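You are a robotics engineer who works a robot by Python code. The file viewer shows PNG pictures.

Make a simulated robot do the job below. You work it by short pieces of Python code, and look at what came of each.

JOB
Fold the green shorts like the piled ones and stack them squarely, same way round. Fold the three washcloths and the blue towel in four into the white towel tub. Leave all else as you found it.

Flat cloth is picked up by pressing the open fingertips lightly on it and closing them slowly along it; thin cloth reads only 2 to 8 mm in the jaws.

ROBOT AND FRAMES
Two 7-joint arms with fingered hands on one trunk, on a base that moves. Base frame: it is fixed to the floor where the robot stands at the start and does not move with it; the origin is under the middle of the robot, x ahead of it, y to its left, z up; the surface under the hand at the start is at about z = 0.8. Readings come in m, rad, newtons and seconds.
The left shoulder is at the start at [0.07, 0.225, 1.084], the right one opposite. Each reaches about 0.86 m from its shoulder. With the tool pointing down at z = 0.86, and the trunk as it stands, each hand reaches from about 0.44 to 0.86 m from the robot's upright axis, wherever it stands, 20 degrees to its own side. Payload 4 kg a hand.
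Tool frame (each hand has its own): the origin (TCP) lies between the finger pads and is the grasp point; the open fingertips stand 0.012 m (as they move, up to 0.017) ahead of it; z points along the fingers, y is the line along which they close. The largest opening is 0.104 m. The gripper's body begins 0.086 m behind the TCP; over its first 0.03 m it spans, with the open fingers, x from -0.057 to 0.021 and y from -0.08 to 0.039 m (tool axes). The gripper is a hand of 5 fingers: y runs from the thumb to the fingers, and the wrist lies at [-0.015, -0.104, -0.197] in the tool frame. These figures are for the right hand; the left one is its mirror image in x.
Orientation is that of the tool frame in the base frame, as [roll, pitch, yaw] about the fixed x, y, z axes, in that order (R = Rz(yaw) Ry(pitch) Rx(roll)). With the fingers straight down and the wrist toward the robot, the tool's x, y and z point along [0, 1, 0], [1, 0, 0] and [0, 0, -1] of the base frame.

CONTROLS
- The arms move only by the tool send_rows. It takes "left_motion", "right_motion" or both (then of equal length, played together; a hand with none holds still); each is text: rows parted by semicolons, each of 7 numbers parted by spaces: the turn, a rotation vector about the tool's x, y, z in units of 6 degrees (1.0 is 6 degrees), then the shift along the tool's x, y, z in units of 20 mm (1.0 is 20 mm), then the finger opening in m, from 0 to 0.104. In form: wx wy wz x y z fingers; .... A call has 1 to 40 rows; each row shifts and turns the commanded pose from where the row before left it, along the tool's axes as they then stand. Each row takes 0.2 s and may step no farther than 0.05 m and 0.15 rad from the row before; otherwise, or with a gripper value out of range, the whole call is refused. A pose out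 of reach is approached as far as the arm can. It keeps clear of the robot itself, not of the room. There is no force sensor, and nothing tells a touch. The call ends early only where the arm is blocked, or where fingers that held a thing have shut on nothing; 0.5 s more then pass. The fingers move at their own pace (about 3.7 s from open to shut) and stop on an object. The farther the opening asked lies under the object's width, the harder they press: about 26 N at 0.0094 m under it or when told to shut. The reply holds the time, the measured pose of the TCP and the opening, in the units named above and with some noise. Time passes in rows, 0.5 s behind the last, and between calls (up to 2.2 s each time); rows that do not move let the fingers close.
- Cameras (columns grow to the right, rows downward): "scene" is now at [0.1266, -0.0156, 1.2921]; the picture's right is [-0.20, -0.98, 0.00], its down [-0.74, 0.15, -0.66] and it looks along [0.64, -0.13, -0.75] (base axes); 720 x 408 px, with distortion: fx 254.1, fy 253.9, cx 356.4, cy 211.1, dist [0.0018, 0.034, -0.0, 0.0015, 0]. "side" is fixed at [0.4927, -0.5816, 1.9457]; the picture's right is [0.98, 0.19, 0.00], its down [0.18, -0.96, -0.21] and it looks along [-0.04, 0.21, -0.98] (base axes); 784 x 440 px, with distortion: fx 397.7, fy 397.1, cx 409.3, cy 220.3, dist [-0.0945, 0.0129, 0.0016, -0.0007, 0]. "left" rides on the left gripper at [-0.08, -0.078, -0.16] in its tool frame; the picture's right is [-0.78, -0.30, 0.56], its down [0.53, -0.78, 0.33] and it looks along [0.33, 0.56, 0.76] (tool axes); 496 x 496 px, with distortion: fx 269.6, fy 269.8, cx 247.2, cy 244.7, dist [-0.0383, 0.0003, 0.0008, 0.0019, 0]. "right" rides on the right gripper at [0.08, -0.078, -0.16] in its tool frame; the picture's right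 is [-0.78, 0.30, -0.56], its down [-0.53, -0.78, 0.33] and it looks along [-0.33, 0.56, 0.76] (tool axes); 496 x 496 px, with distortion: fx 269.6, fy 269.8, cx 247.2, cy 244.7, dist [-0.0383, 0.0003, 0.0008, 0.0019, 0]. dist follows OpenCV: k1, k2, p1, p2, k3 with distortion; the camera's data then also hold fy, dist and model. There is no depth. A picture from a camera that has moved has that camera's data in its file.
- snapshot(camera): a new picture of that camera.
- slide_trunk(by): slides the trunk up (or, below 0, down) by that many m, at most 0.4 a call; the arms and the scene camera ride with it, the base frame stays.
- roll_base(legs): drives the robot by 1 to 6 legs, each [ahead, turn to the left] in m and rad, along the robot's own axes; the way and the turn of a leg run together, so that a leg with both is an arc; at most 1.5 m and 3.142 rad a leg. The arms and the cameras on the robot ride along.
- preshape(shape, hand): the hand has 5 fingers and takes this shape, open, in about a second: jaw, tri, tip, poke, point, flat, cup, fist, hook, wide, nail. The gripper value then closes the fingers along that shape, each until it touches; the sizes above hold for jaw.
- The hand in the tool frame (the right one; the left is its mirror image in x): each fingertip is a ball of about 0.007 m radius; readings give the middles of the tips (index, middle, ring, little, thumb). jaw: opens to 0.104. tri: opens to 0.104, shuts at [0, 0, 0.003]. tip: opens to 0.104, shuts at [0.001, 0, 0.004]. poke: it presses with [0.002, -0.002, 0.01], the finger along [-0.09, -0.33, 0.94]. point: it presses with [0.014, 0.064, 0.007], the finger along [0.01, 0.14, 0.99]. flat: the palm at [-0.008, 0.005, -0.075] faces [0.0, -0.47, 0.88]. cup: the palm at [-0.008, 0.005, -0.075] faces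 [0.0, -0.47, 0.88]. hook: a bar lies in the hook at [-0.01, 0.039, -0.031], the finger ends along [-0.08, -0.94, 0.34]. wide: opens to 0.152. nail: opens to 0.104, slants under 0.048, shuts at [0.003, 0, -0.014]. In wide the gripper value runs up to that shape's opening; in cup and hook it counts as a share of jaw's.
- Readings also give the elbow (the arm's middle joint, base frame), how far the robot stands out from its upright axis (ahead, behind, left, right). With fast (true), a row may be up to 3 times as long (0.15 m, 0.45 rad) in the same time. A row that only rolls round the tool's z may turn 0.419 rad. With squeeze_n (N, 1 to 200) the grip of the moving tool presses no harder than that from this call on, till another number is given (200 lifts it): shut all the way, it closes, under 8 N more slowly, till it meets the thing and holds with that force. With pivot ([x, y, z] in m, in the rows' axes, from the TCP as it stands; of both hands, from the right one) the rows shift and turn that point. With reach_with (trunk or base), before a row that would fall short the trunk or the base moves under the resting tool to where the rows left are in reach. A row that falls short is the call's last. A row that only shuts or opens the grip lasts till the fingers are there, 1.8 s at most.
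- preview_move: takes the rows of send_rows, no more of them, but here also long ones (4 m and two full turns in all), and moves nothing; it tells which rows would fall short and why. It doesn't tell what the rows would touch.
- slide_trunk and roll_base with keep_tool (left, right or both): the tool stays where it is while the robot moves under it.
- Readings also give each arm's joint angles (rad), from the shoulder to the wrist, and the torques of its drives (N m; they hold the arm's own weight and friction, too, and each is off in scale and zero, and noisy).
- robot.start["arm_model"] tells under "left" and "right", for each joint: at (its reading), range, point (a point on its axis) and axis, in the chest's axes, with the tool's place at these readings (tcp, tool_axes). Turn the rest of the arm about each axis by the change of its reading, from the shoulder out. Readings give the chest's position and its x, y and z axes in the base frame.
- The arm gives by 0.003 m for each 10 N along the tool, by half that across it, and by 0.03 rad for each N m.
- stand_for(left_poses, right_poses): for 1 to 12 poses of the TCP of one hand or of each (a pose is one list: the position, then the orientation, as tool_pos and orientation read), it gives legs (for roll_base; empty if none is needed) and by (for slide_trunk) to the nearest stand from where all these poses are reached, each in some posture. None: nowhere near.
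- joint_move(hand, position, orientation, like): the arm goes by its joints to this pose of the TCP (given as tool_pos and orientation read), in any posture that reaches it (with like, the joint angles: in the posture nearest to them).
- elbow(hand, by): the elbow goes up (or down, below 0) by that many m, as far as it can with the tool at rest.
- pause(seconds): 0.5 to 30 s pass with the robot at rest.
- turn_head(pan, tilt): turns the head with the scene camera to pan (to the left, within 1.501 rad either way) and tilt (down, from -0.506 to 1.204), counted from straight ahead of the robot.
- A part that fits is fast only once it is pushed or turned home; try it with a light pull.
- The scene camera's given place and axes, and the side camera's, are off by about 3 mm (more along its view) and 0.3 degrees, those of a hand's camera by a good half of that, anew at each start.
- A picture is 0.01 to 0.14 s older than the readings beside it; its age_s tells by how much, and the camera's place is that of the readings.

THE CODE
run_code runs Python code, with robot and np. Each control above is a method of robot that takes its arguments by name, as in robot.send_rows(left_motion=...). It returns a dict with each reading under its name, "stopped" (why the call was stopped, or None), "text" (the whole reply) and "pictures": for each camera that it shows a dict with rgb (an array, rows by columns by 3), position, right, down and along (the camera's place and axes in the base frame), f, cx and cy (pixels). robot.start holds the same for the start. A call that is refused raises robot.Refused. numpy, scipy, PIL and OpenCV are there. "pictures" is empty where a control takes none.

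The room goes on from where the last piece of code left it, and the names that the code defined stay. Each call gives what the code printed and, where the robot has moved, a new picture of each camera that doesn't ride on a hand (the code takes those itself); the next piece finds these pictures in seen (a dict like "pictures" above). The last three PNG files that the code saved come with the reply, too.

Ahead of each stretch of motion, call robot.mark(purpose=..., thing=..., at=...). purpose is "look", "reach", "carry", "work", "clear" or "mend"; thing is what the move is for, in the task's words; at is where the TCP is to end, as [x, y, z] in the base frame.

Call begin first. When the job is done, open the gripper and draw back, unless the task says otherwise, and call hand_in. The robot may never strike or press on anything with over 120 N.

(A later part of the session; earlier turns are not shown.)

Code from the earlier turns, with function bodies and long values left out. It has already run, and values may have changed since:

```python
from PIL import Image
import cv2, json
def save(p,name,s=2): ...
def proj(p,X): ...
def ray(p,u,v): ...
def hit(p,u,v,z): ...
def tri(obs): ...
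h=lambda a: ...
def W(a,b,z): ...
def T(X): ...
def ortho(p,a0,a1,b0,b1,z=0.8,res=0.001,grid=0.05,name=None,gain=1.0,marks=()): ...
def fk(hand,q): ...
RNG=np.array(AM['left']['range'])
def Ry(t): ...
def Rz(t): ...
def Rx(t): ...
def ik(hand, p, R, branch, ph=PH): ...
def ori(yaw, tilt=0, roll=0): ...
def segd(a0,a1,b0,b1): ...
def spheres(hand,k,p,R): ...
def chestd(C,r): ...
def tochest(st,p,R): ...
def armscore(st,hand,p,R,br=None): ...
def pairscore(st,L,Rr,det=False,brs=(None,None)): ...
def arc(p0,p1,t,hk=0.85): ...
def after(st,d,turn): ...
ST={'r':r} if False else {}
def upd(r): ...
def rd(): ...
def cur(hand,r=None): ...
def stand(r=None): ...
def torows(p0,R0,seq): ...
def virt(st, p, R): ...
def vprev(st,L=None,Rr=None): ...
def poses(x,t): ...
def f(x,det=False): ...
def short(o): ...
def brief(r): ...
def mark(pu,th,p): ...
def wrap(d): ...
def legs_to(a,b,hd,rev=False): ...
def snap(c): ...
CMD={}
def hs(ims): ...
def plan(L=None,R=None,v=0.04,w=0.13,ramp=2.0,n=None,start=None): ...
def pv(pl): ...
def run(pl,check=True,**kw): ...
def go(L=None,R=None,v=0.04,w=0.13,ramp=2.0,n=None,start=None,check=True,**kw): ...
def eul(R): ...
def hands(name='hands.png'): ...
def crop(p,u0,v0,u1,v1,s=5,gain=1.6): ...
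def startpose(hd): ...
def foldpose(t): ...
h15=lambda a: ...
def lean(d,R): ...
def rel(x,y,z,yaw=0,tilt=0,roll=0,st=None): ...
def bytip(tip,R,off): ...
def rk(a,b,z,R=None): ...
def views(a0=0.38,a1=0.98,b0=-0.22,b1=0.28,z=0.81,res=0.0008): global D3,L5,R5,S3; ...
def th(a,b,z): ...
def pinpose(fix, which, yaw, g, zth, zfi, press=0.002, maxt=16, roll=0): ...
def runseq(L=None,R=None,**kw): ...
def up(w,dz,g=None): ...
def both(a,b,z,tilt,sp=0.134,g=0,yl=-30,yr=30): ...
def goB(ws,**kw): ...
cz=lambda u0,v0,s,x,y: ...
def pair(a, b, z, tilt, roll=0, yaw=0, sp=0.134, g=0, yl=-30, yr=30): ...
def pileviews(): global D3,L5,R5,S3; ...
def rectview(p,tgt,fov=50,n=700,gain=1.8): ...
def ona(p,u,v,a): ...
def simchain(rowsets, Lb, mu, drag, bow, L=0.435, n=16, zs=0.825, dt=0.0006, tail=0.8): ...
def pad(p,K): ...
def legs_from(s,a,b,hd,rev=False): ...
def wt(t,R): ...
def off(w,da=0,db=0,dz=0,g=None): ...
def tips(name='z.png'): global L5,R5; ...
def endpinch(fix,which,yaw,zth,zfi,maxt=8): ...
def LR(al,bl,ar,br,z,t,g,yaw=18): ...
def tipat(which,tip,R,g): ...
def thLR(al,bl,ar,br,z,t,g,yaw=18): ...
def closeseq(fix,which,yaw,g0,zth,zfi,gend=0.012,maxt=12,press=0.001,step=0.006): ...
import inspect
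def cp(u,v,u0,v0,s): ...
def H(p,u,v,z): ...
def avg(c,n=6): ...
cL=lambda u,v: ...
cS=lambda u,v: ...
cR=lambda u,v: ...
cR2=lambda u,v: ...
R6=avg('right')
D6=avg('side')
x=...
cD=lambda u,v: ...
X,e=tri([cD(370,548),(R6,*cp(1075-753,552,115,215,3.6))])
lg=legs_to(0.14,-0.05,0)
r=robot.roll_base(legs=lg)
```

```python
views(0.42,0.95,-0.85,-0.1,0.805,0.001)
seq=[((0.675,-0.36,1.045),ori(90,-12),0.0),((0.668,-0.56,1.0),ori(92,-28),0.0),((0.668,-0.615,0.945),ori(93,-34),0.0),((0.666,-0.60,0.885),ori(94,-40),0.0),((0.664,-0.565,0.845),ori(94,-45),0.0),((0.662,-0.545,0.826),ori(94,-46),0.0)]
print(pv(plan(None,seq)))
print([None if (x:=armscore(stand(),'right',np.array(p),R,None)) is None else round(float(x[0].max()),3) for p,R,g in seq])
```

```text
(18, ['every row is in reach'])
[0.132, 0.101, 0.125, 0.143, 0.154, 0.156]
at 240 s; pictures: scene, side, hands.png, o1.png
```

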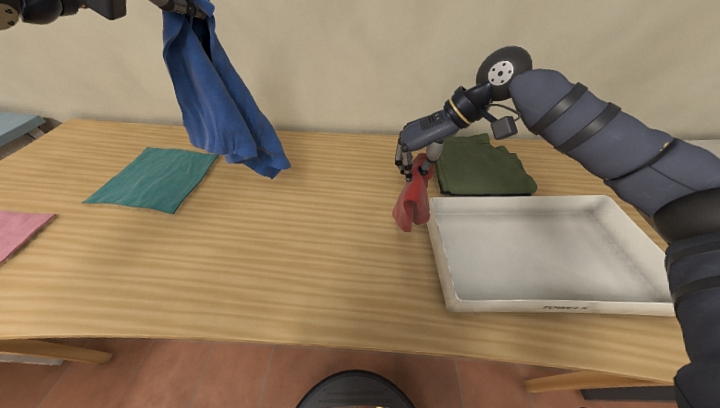

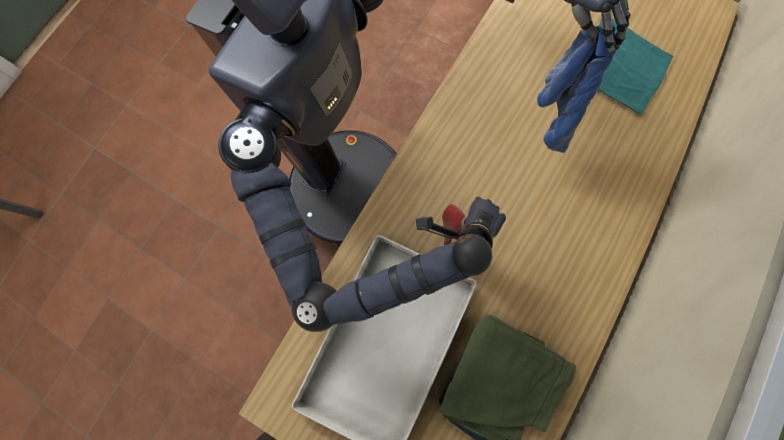

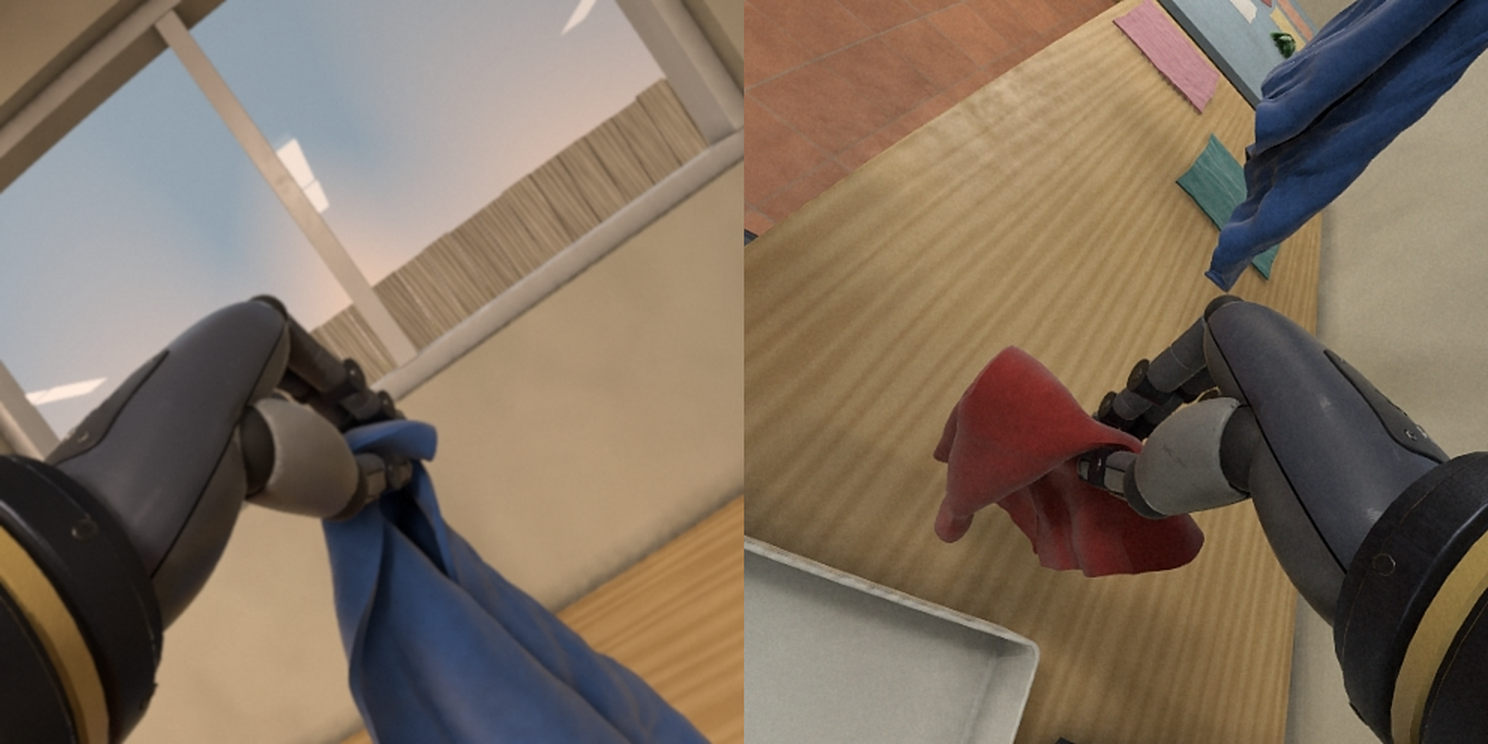

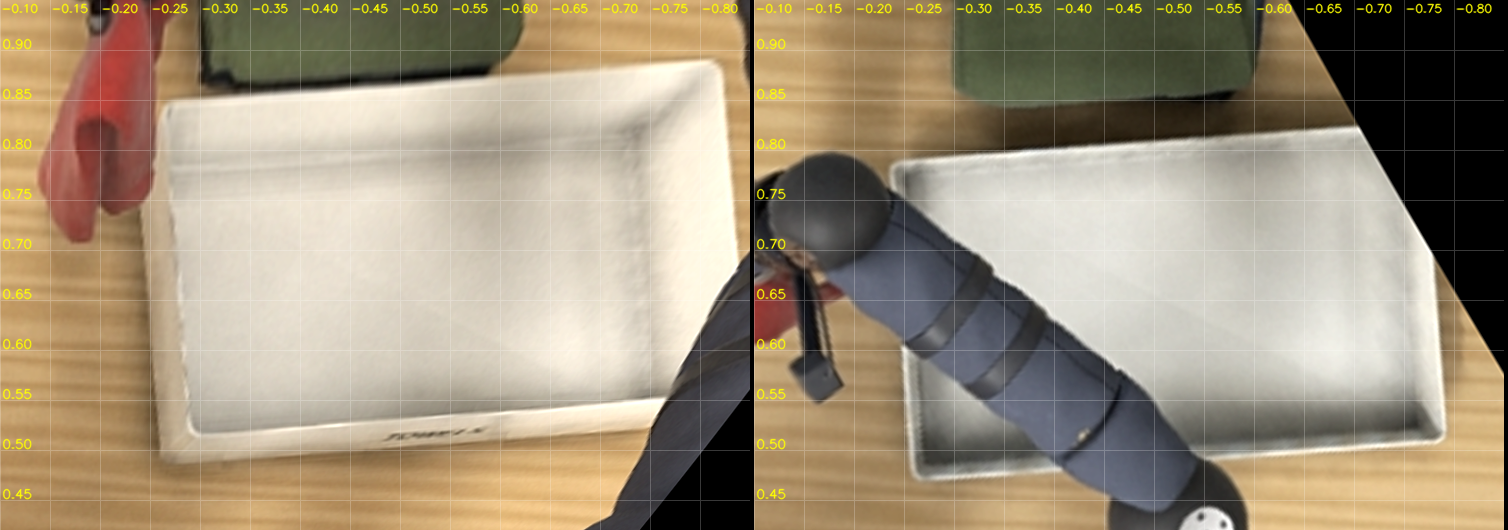

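```python
mark('carry','red washcloth',(0.662,-0.545,0.826))
r=go(R=seq[:2]+[((0.668,-0.618,0.945),ori(93,-34),0.0)],v=0.045)
S3=snap('scene');D3=snap('side');R5=snap('right')
Image.fromarray(hs([crop(S3,480,130,700,320,3,1.1),crop(R5,60,200,330,496,2,1.3),crop(D3,290,300,440,440,3.5,1.1)])).save('c1.png')
```

```text
t 243.4 stopped None stand [0.159, -0.066, 3.61, 1.222]
  left [0.7499, 0.2005, 1.3211] y [0.62, -0.17, 0.77] z [0.74, -0.2, -0.64] g 0.0 el [0.34, 0.47, 1.24]
     q [1.658, 1.176, -1.185, 2.019, 0.85, -0.719, 0.86] tq [10.82, -0.46, 8.23, -0.65, -1.11, 0.95, 0.17]
  right [0.6675, -0.6184, 0.9454] y [-0.04, 0.83, -0.56] z [0.03, -0.56, -0.83] g 0.0 el [0.37, -0.59, 1.19]
     q [1.196, 1.274, -1.236, 1.276, 1.527, -1.517, -1.576] tq [18.61, 6.92, 5.71, 0.84, 0.12, 0.27, -0.04]
   err right [-0.5, -0.4, 0.4] mm 0.15 deg
at 244 s; pictures: scene, side, c1.png
```

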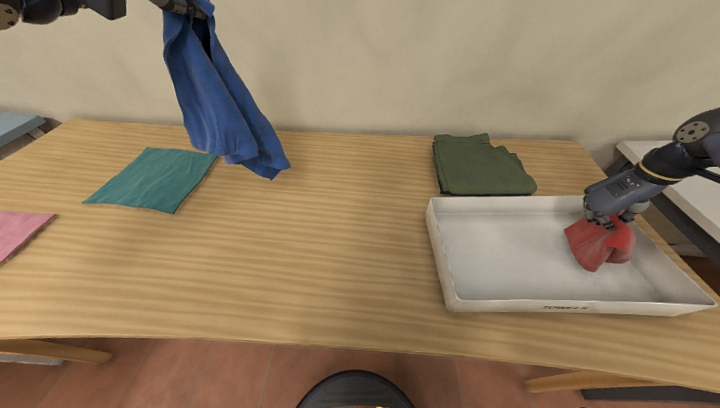

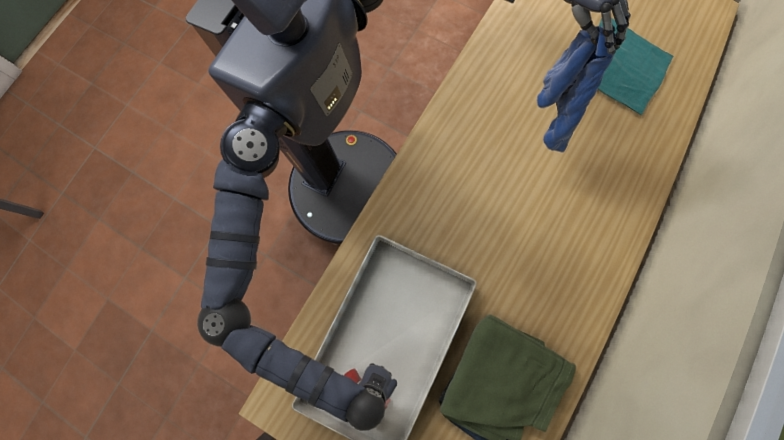

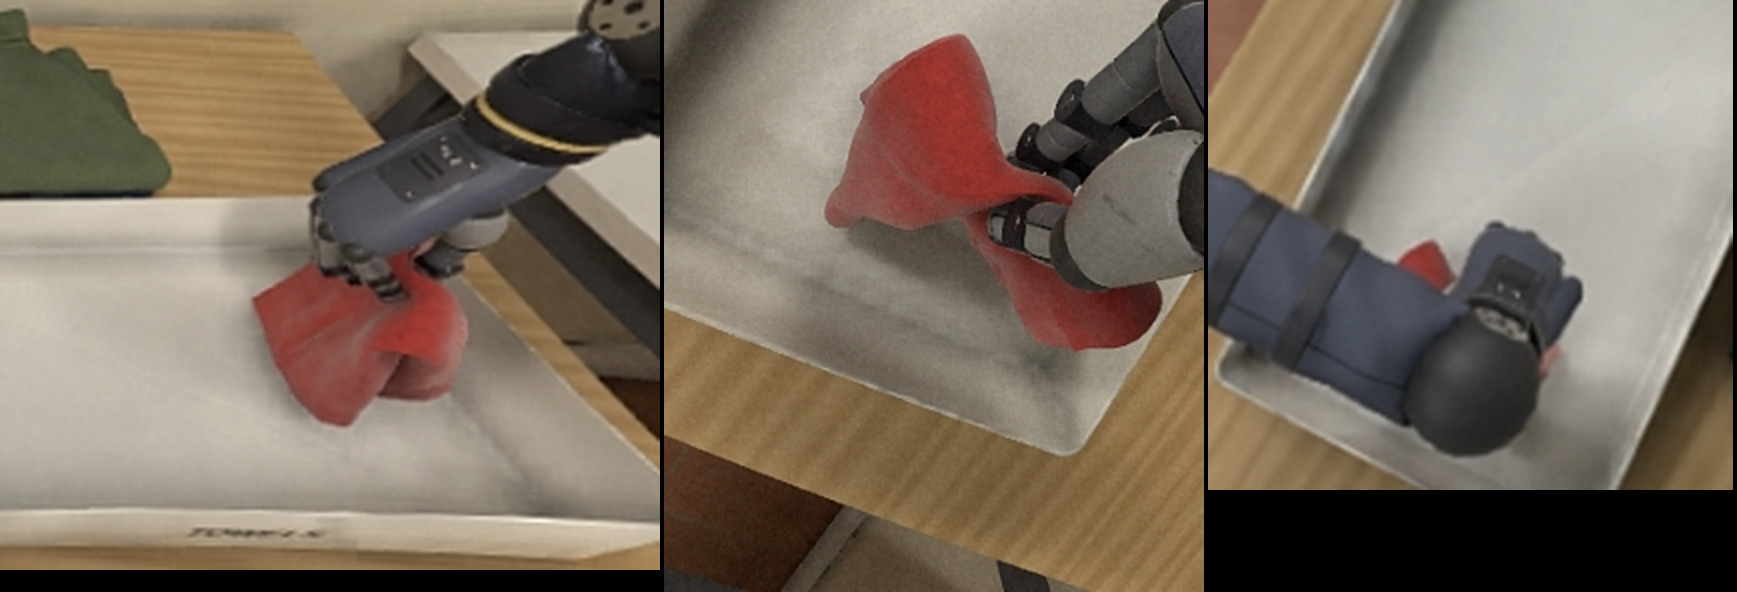

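```python
X,e=tri([(S3,591,271.5),(R5,159,249)]);print(T(X).round(3),e)
X,e=tri([(S3,627,262),(R5,145,310)]);print(T(X).round(3),e)
for z in(0.81,0.83,0.85):print(z,H(S3,565,230.5,z),H(S3,591,271.5,z))
```

```text
[ 0.617 -0.646  0.799] [array([0.5, 0.4]), array([1.1, 0.1])]
[ 0.636 -0.705  0.834] [array([-1.6, -1.2]), array([-3.4, -0.1])]
0.81 [ 0.737 -0.629  0.81 ] [ 0.612 -0.635  0.81 ]
0.83 [ 0.722 -0.611  0.83 ] [ 0.601 -0.616  0.83 ]
0.85 [ 0.708 -0.592  0.85 ] [ 0.591 -0.597  0.85 ]
at 244 s; pictures: none, as the robot has not moved
```

```python
r=go(R=[((0.667,-0.592,0.931),ori(93,-37),0.0),((0.665,-0.560,0.904),ori(94,-41),0.0),((0.664,-0.540,0.866),ori(94,-44),0.0),((0.663,-0.535,0.828),ori(94,-46),0.0)],v=0.02)
S3=snap('scene');D3=snap('side');R5=snap('right')
Image.fromarray(hs([crop(S3,480,130,700,320,3,1.1),crop(R5,30,200,330,496,2,1.3),crop(D3,290,300,440,440,3.5,1.1)])).save('c1.png')
```

```text
t 246.3 stopped None stand [0.159, -0.066, 3.61, 1.222]
  left [0.7495, 0.201, 1.3212] y [0.62, -0.17, 0.77] z [0.74, -0.2, -0.64] g 0.0 el [0.34, 0.47, 1.24]
     q [1.658, 1.176, -1.185, 2.019, 0.85, -0.719, 0.86] tq [10.75, -0.49, 8.07, -0.87, -1.08, 0.96, 0.13]
  right [0.6627, -0.5342, 0.8297] y [-0.05, 0.69, -0.72] z [0.05, -0.72, -0.69] g 0.0 el [0.4, -0.57, 1.14]
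     q [1.004, 1.129, -1.347, 1.482, 1.204, -1.318, -1.173] tq [16.62, 6.85, 4.18, 0.22, 0.0, 0.38, -0.05]
   err right [-0.3, 0.8, 1.7] mm 0.2 deg
at 246 s; pictures: scene, side, c1.png
```

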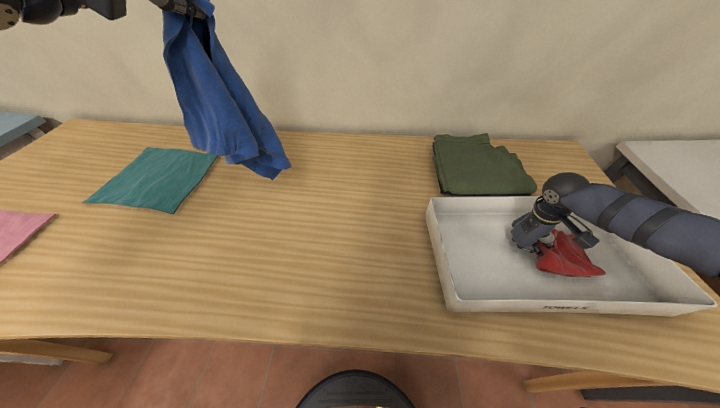

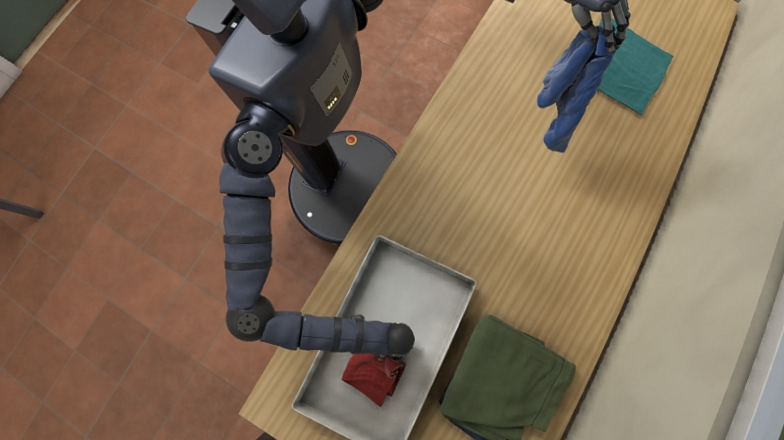

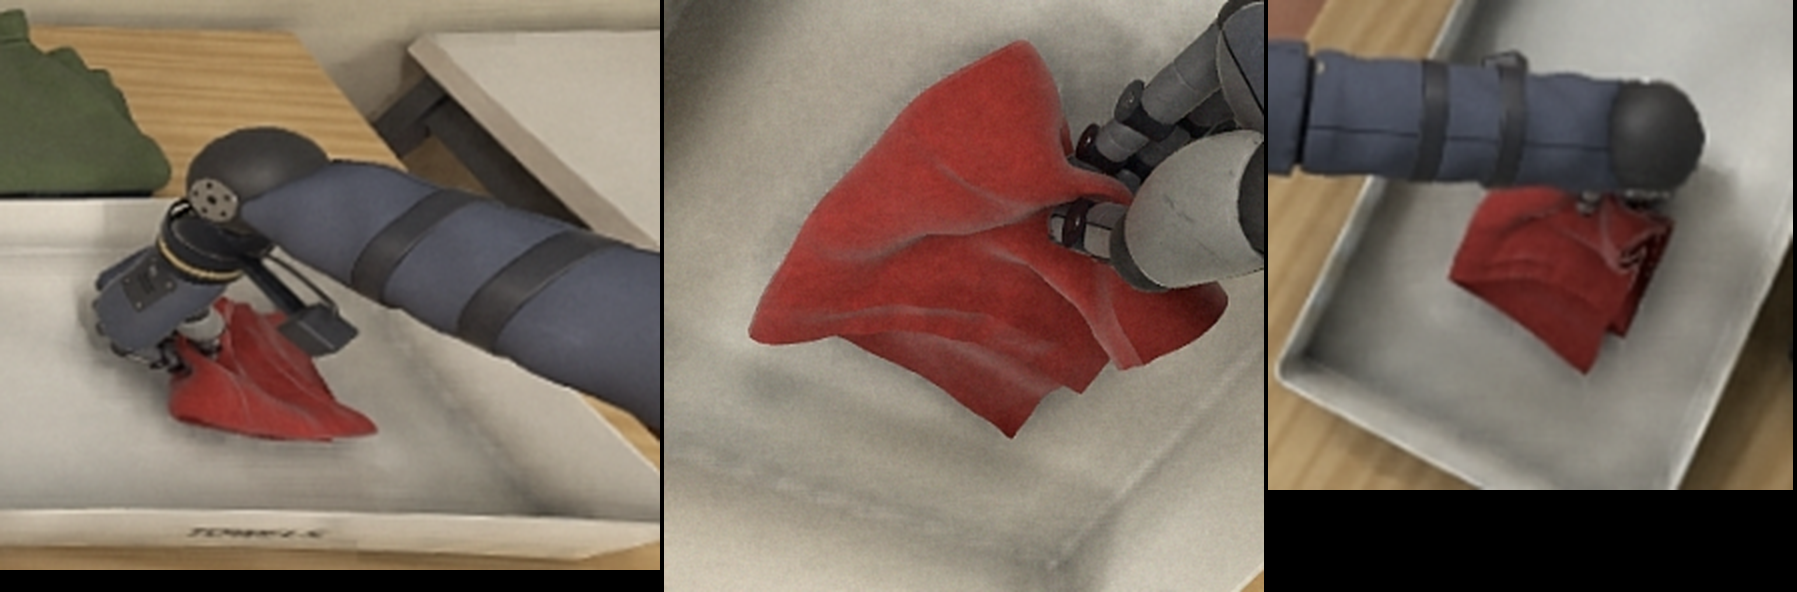

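```python
mark('clear','red washcloth',(0.66,-0.46,0.92))
R_=ori(94,-46)
r=runseq(R=[((0.663,-0.533,0.831),R_,0.016),((0.663,-0.531,0.836),R_,0.032),((0.662,-0.52,0.838),R_,0.034),((0.662,-0.50,0.842),R_,0.036),((0.661,-0.48,0.855),ori(93,-40),0.04),((0.66,-0.465,0.88),ori(90,-33),0.045),((0.66,-0.455,0.905),ori(87,-27),0.05),((0.66,-0.45,0.92),ori(85,-24),0.05)])
S3=snap('scene');D3=snap('side');R5=snap('right')
Image.fromarray(hs([crop(S3,490,190,640,310,4.5,1.1),crop(R5,100,280,330,496,2.6,1.3),crop(D3,325,330,425,420,6,1.3)])).save('c1.png')
```

```text
t 248.4 stopped None stand [0.159, -0.066, 3.61, 1.222]
  left [0.7498, 0.2006, 1.321] y [0.62, -0.17, 0.77] z [0.74, -0.2, -0.64] g 0.0 el [0.34, 0.47, 1.24]
     q [1.658, 1.176, -1.183, 2.018, 0.852, -0.721, 0.859] tq [11.23, -1.02, 7.14, -0.63, -1.02, 0.93, 0.03]
  right [0.6597, -0.45, 0.921] y [0.08, 0.91, -0.41] z [-0.03, -0.41, -0.91] g 0.0478 el [0.38, -0.58, 1.17]
     q [1.1, 1.211, -1.199, 1.614, 1.602, -1.391, -1.066] tq [18.05, 6.63, 5.81, 1.21, 0.24, 0.39, -0.08]
   err right [-0.3, 0.0, 1.0] mm 0.3 deg
at 248 s; pictures: scene, side, c1.png
```

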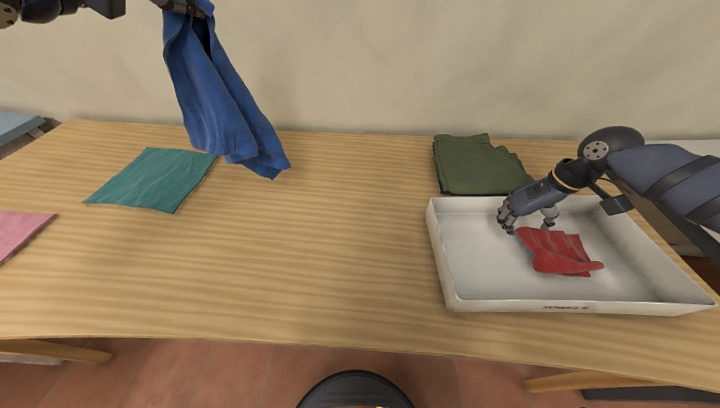

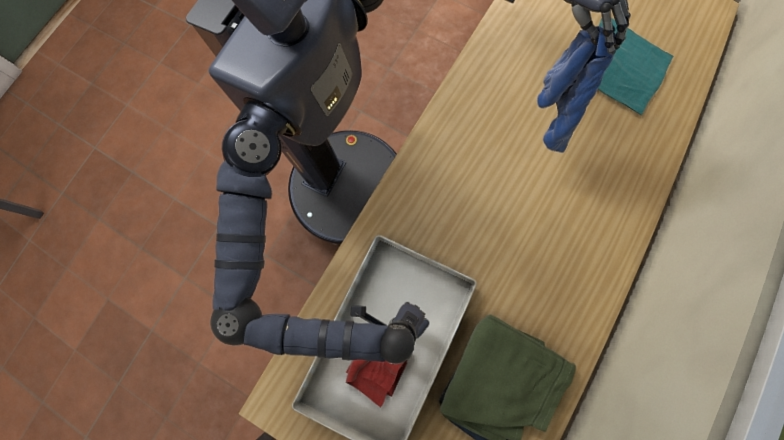

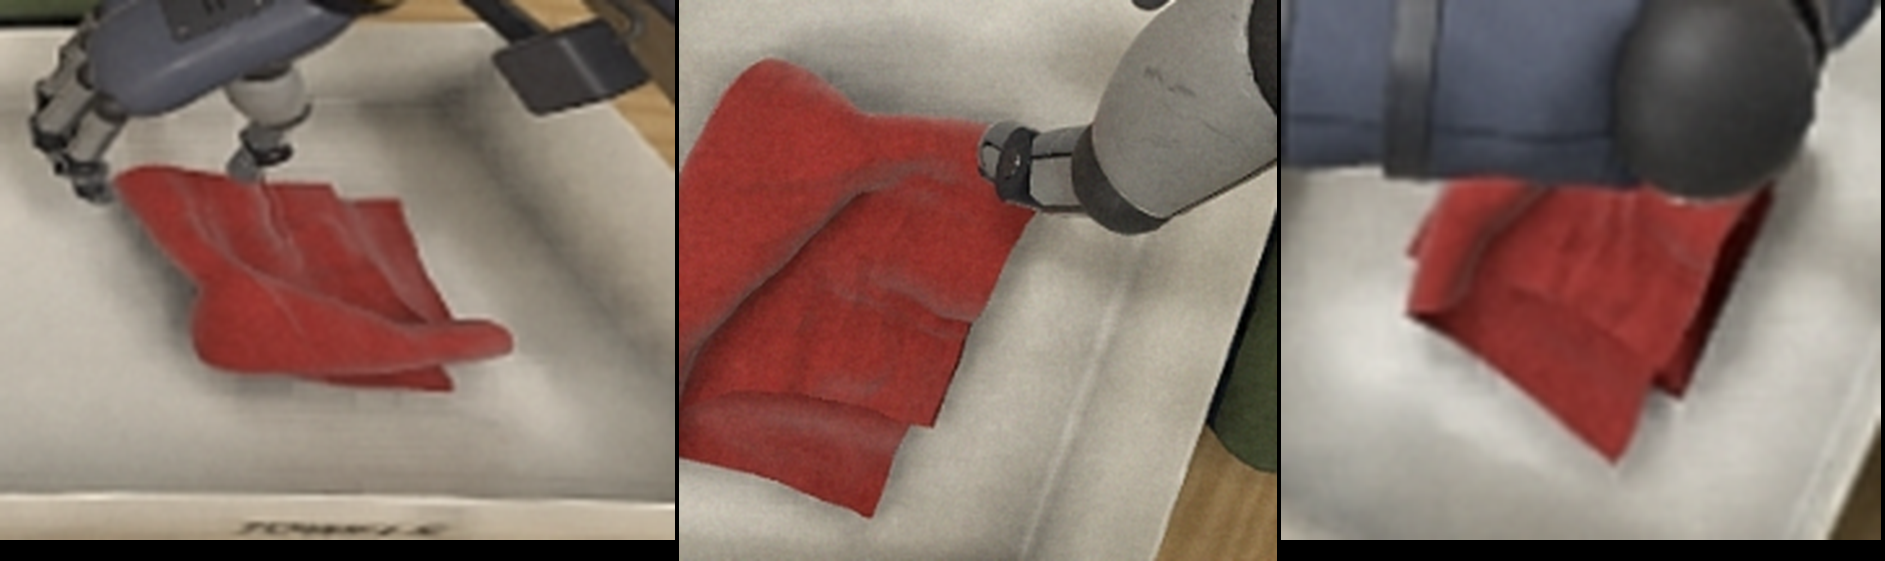

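```python
S6=avg('scene',3);D6=avg('side',3)
Image.fromarray(hs([crop(S6,150,0,310,190,4.5,1.7),crop(D6,515,0,645,170,5,1.7)])).save('c1.png')
```

```text
at 248 s; pictures: c1.png
```

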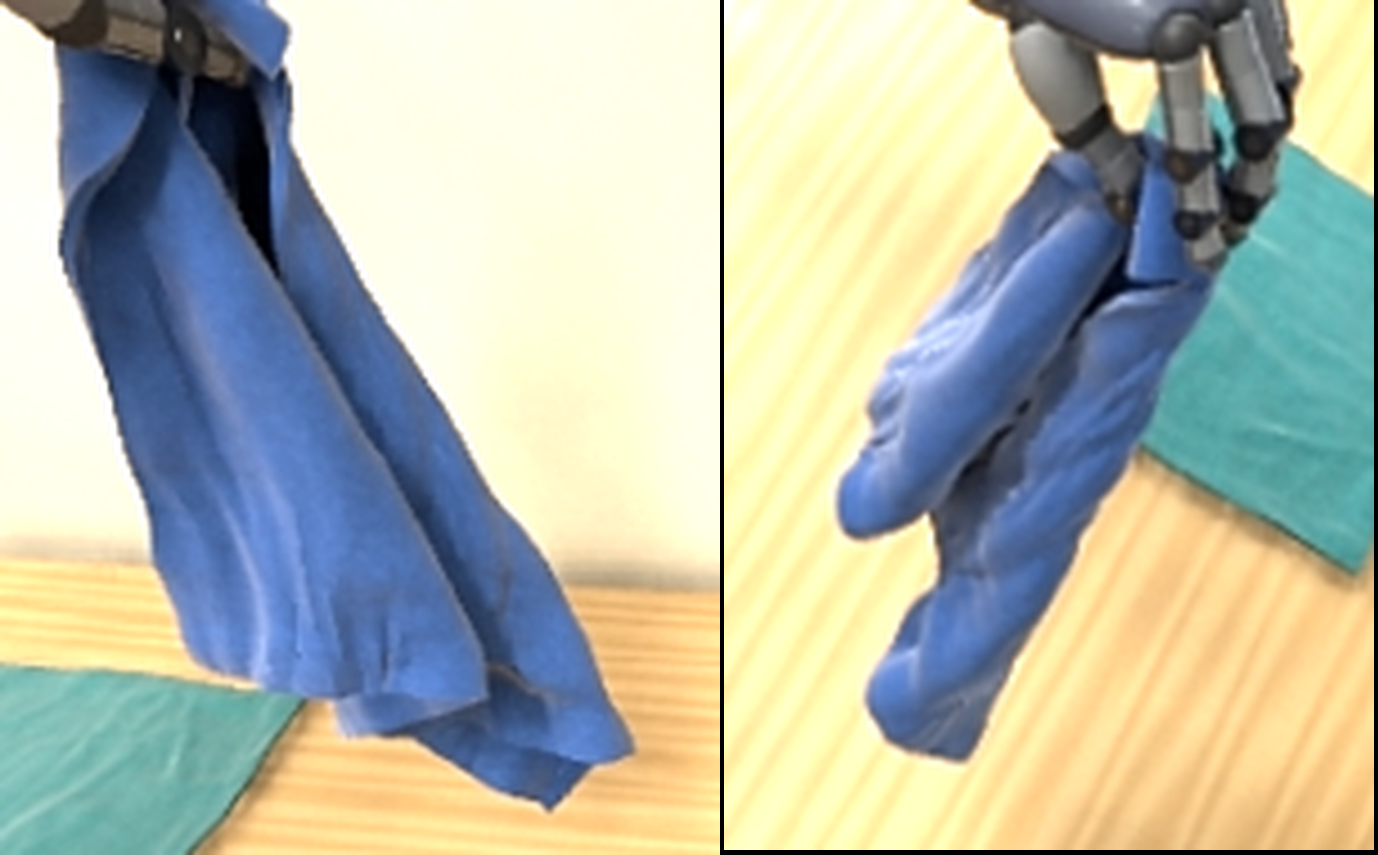

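```python
X,e=tri([(S6,*cp(632,750,150,0,4.5)),(D6,*cp(965-723,760,515,0,5))]);print(T(X).round(3),e)
X,e=tri([(S6,*cp(632,750,150,0,4.5)),(D6,*cp(870-723,700,515,0,5))]);print(T(X).round(3),e)
X,e=tri([(S6,*cp(485,695,150,0,4.5)),(D6,*cp(850-723,530,515,0,5))]);print(T(X).round(3),e)
seq=[((0.665,-0.40,0.97),ori(65,-12,10),0.06),((0.69,-0.22,0.99),ori(25,0,45),0.06),((0.73,-0.03,0.95),ori(-10,0,80),0.06)]
print(pv(plan(None,seq)))
print([None if (x:=armscore(stand(),'right',np.array(p),R,None)) is None else round(float(x[0].max()),3) for p,R,g in seq])
```

```text
[0.818 0.167 0.942] [array([-1.8, -0.9]), array([-1.2,  1.6])]
[0.751 0.138 1.003] [array([-1.7, -0.9]), array([-1.1,  1.5])]
[0.698 0.176 1.079] [array([-0.2, -0.1]), array([-0.1,  0.2])]
(20, ['every row is in reach'])
[0.153, 0.154, 0.097]
at 248 s; pictures: scene, side
```

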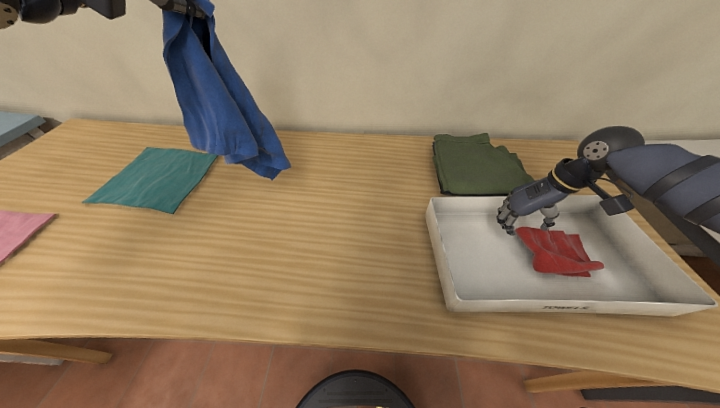

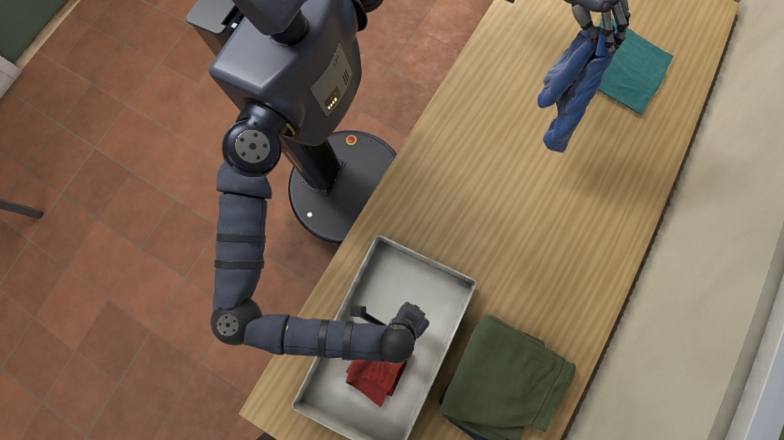

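```python
mark('reach','blue towel',(0.73,-0.03,0.96))
seq[-1]=((0.73,-0.03,0.96),ori(-10,0,80),0.06)
r=go(R=seq,v=0.045,w=0.14)
R6=avg('right',3);S6=avg('scene',3);D6=avg('side',3)
Image.fromarray(hs([crop(R6,0,0,496,496,1.8,1.7),crop(D6,325,330,425,420,7,1.3)])).save('c1.png')
```

```text
t 253.1 stopped None stand [0.159, -0.066, 3.598, 1.222]
  left [0.7499, 0.2005, 1.321] y [0.62, -0.17, 0.77] z [0.74, -0.2, -0.64] g 0.0 el [0.34, 0.47, 1.24]
     q [1.656, 1.178, -1.185, 2.019, 0.848, -0.719, 0.862] tq [10.63, -1.13, 7.99, -0.33, -0.97, 0.94, 0.11]
  right [0.7301, -0.0303, 0.9603] y [0.98, -0.18, -0.0] z [0.17, 0.97, -0.17] g 0.0592 el [0.36, -0.41, 0.94]
     q [0.323, 0.447, -0.66, 1.784, 0.499, -0.321, 1.52] tq [16.53, 3.56, 3.28, 6.9, 0.05, 1.44, -0.13]
   err right [0.1, -0.3, 0.3] mm 0.14 deg
at 254 s; pictures: scene, side, c1.png
```

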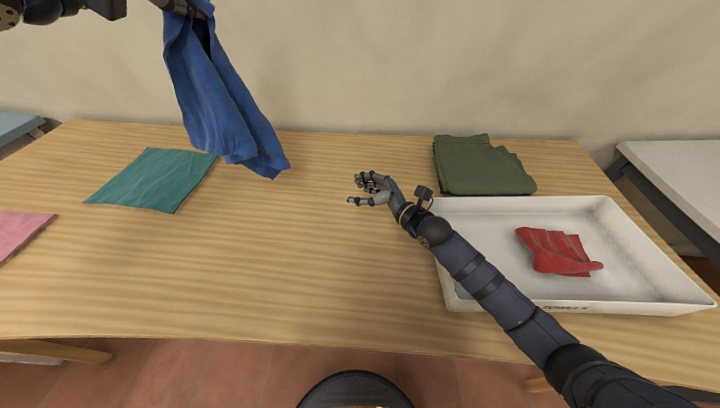

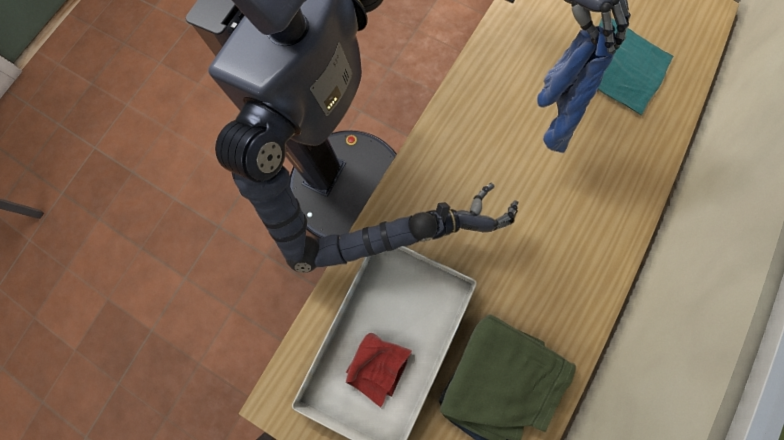

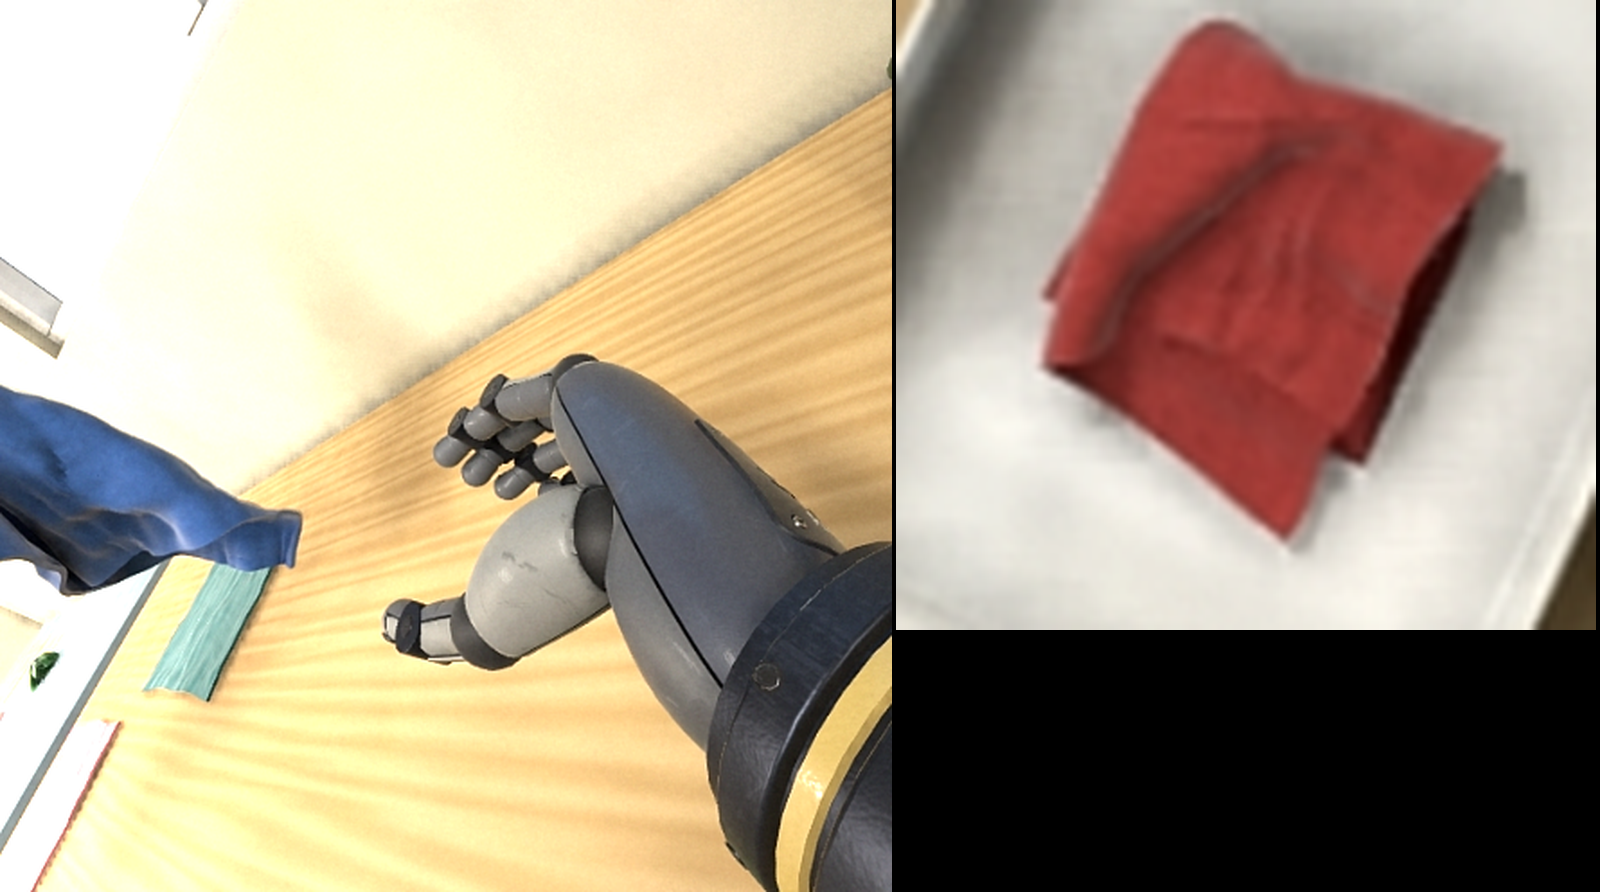

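```python
Image.fromarray(hs([crop(R6,0,200,190,350,5,1.9),crop(S6,215,125,300,190,9,1.9)])).save('c1.png')
```

```text
at 254 s; pictures: c1.png
```

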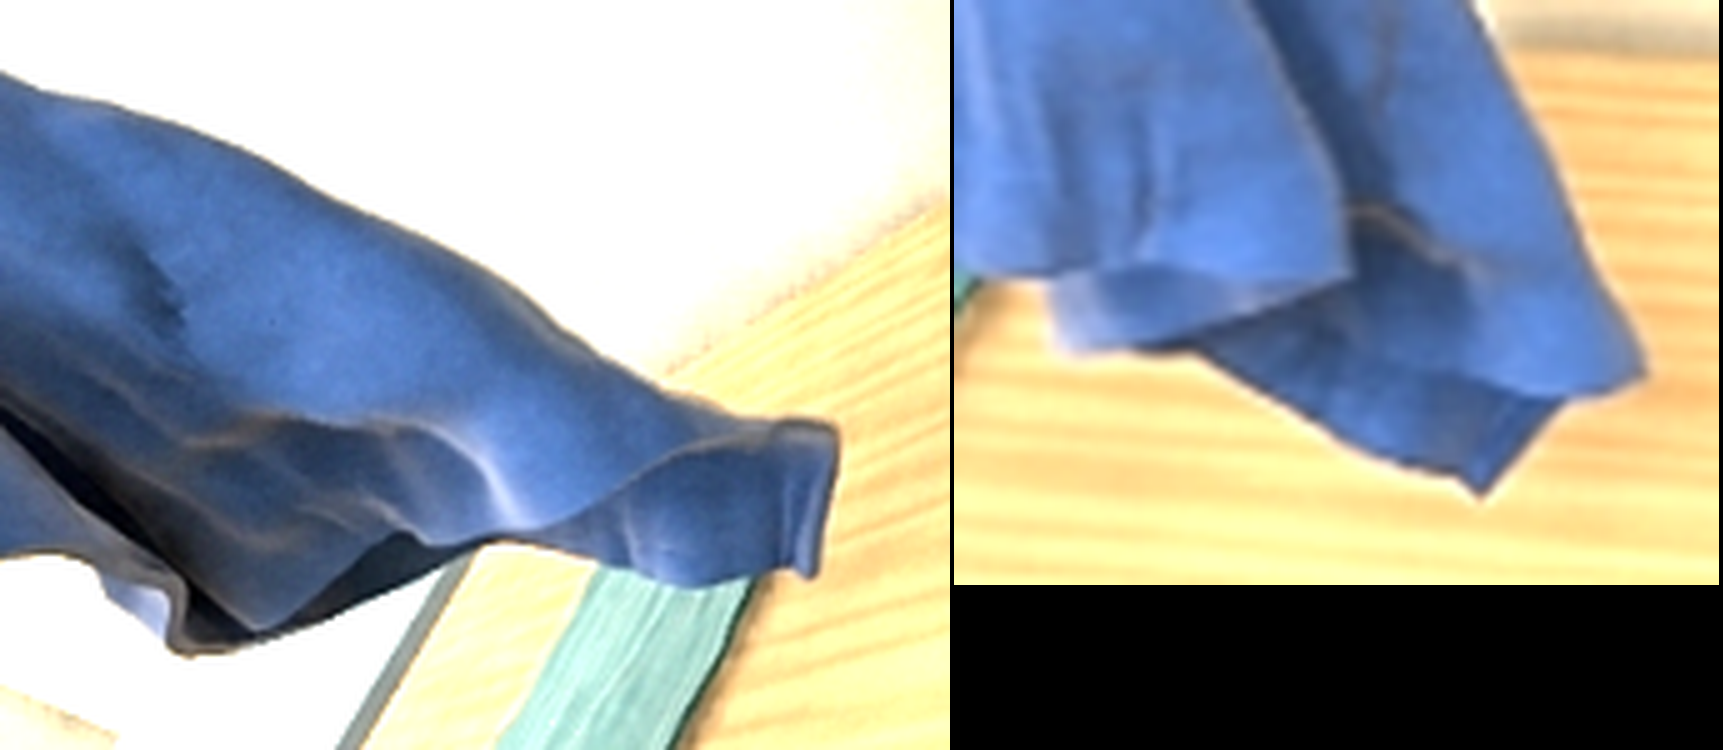

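```python
cS=lambda u,v:(S6,*cp(u-953,v,215,125,9)); cR=lambda u,v:(R6,*cp(u,v,0,200,5))
P0=cur('left')[0]
for nm,o in [('B',[cS(1480,497),cR(812,578)]),('r1',[cS(1562,400),cR(837,430)]),('r2',[cS(1645,375),cR(837,430)]),('r3',[cS(1645,375),cR(700,445)]),('l1',[cS(1350,445),cR(690,587)]),('l2',[cS(1200,345),cR(500,540)]),('l3',[cS(1065,350),cR(185,655)]),('f',[cS(1350,275),cR(260,628)])]:
    X,e=tri(o);print(nm,T(X).round(3),np.round(e,1).tolist(),np.linalg.norm(T(X)-P0).round(3))
L6=avg('left',4)
Image.fromarray(hs([crop(L6,180,250,496,496,2.8,2.0),crop(D6,555,0,640,90,8,2.0)])).save('c1.png')
```

```text
B [0.801 0.217 0.9  ] [[0.0, -0.3], [0.2, 0.6]] 0.424
r1 [0.832 0.192 0.92 ] [[0.2, -1.4], [0.6, 2.7]] 0.409
r2 [0.817 0.159 0.938] [[-0.1, 0.7], [-0.3, -1.4]] 0.391
r3 [0.782 0.143 0.973] [[0.0, -0.2], [0.1, 0.5]] 0.354
l1 [0.796 0.251 0.923] [[-0.0, 0.4], [-0.2, -0.7]] 0.404
l2 [0.79  0.279 0.972] [[0.1, -0.7], [0.3, 1.2]] 0.36
l3 [0.724 0.273 1.028] [[0.1, -0.6], [0.3, 1.2]] 0.303
f [0.728 0.197 1.035] [[-0.3, 5.5], [-3.1, -11.0]] 0.287
at 256 s; pictures: c1.png
```

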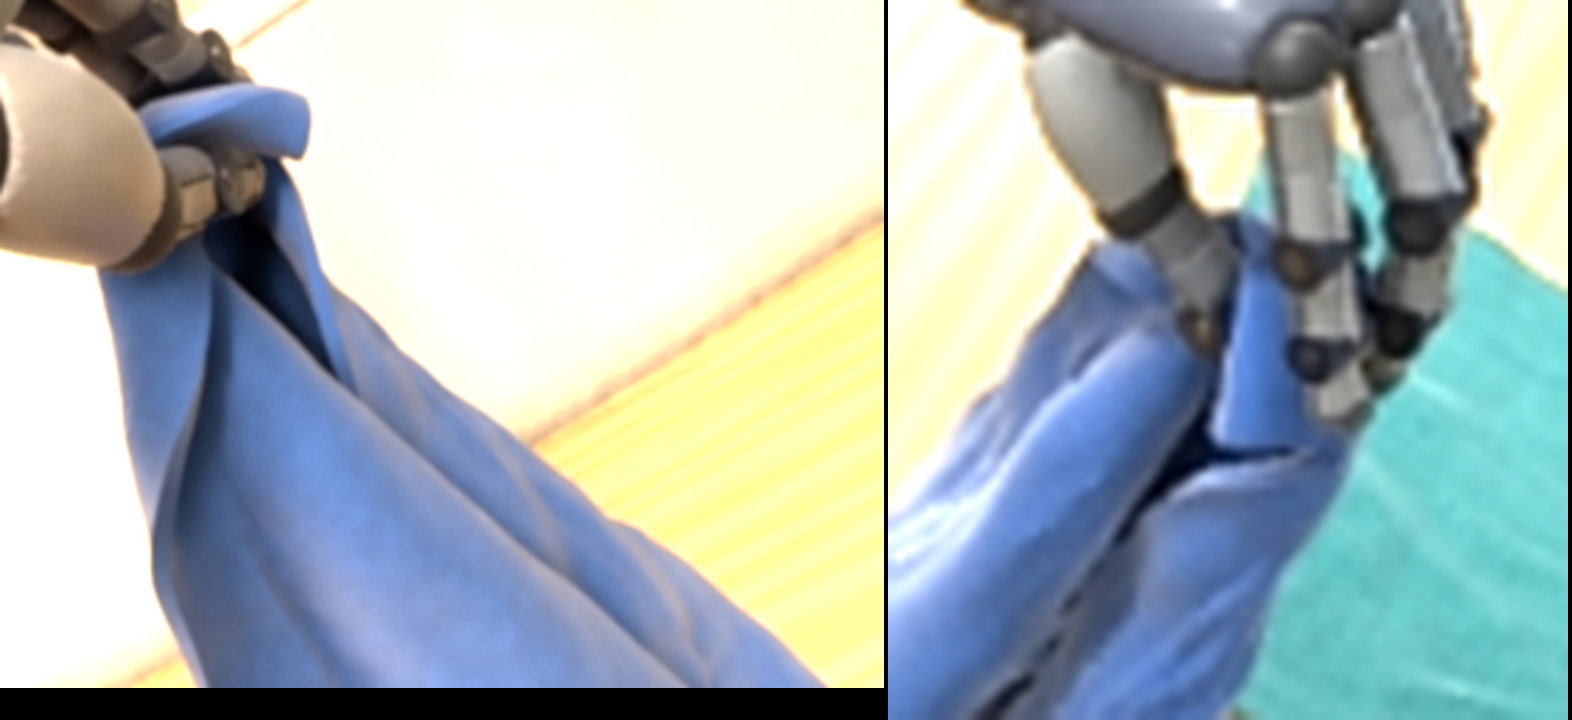

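```python
Lw=[((0.64,0.10,1.43),ori(-42,58),0.0)];Rw=[((0.675,-0.06,0.975),ori(-10,0,108),0.07)]
print(pv(plan(Lw,Rw)))
st=stand()
print(pairscore(st,(np.array(Lw[0][0]),Lw[0][1]),(np.array((0.70,0.11,1.03)),ori(-10,0,115)),det=True))
mark('reach','blue towel',(0.675,-0.06,0.975))
r=go(L=Lw,R=Rw,v=0.022,w=0.07,ramp=3)
```

```text
(7, ['every row is in reach'])
(np.float64(0.05), np.float64(0.267), np.float64(16.0), array([ 1.23,  0.5 , -0.06,  2.06,  1.19, -1.34,  0.25]), np.float64(88.0), array([ 1.08,  0.22, -1.87,  1.48, -1.18, -1.09, -2.14]))
t 259.9 stopped stopped in row 12 (right hand): the arm was blocked; the commanded pose is now the measured one stand [0.159, -0.066, 3.61, 1.223]
  left [0.649, 0.1083, 1.4217] y [0.42, -0.35, 0.84] z [0.64, -0.54, -0.54] g 0.0 el [0.34, 0.47, 1.26]
     q [1.796, 1.166, -1.051, 2.059, 1.478, -0.578, 0.476] tq [9.33, -1.96, 7.03, -1.53, -0.71, 1.28, 0.21]
  right [0.6815, -0.0591, 1.0016] y [0.98, -0.18, 0.03] z [0.16, 0.94, 0.29] g 0.0712 el [0.32, -0.43, 0.93]
     q [0.164, 0.501, -0.67, 1.803, 0.623, 0.211, 1.59] tq [13.62, 3.11, 2.77, 6.91, 0.0, 1.59, -0.15]
   err left [9.0, 8.3, -8.3] mm 2.21 deg
   err right [6.5, 0.9, 26.6] mm 2.23 deg
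at 260 s; pictures: scene, side
```

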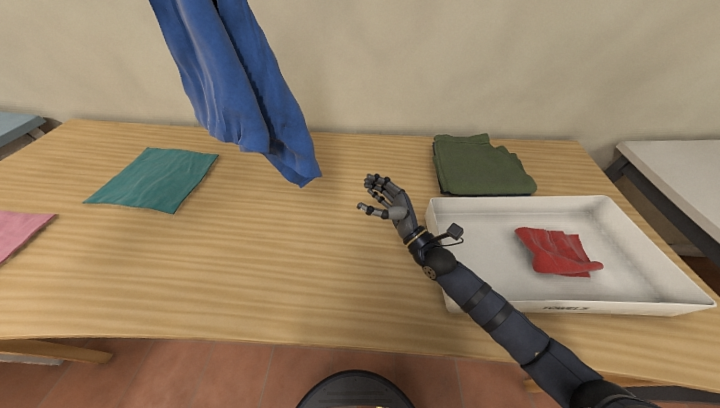

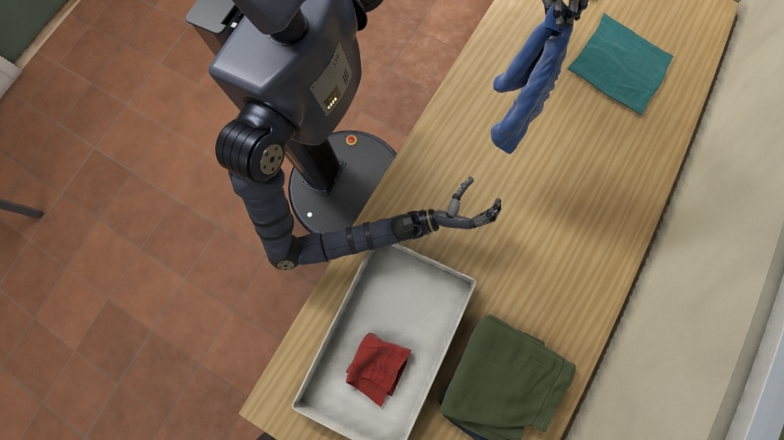

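```python
CMD.clear()
print(r['text'][:200])
Dold=D6
R6=avg('right',3);S6=avg('scene',3);D6=avg('side',3)
Image.fromarray(hs([crop(Dold,280,220,490,440,3,1.1),crop(D6,280,220,490,440,3,1.1)])).save('c2.png')
a=cv2.cvtColor(Dold['rgb'][270:440,285:490],cv2.COLOR_RGB2GRAY).astype(np.float32);b=cv2.cvtColor(D6['rgb'][270:440,285:490],cv2.COLOR_RGB2GRAY).astype(np.float32)
print(cv2.phaseCorrelate(a,b))
Image.fromarray(hs([crop(R6,0,200,290,440,3,1.9),crop(S6,225,110,340,200,8,1.9)])).save('c1.png')
```

```text
t: 259.9
left_tool_pos: [0.6491, -0.1078, 1.4217]
left_orientation: [2.145, 0.002, 0.543]
left_opening: 0.0
left_shape: jaw
left_fingertips: [[-0.0066, 0.0083, 0.0061], [0.0102, 0.005, 0.0069], [0.027
((-0.08149218024277616, -0.18392779693488137), 0.9390497337152929)
at 263 s; pictures: c2.png, c1.png
```

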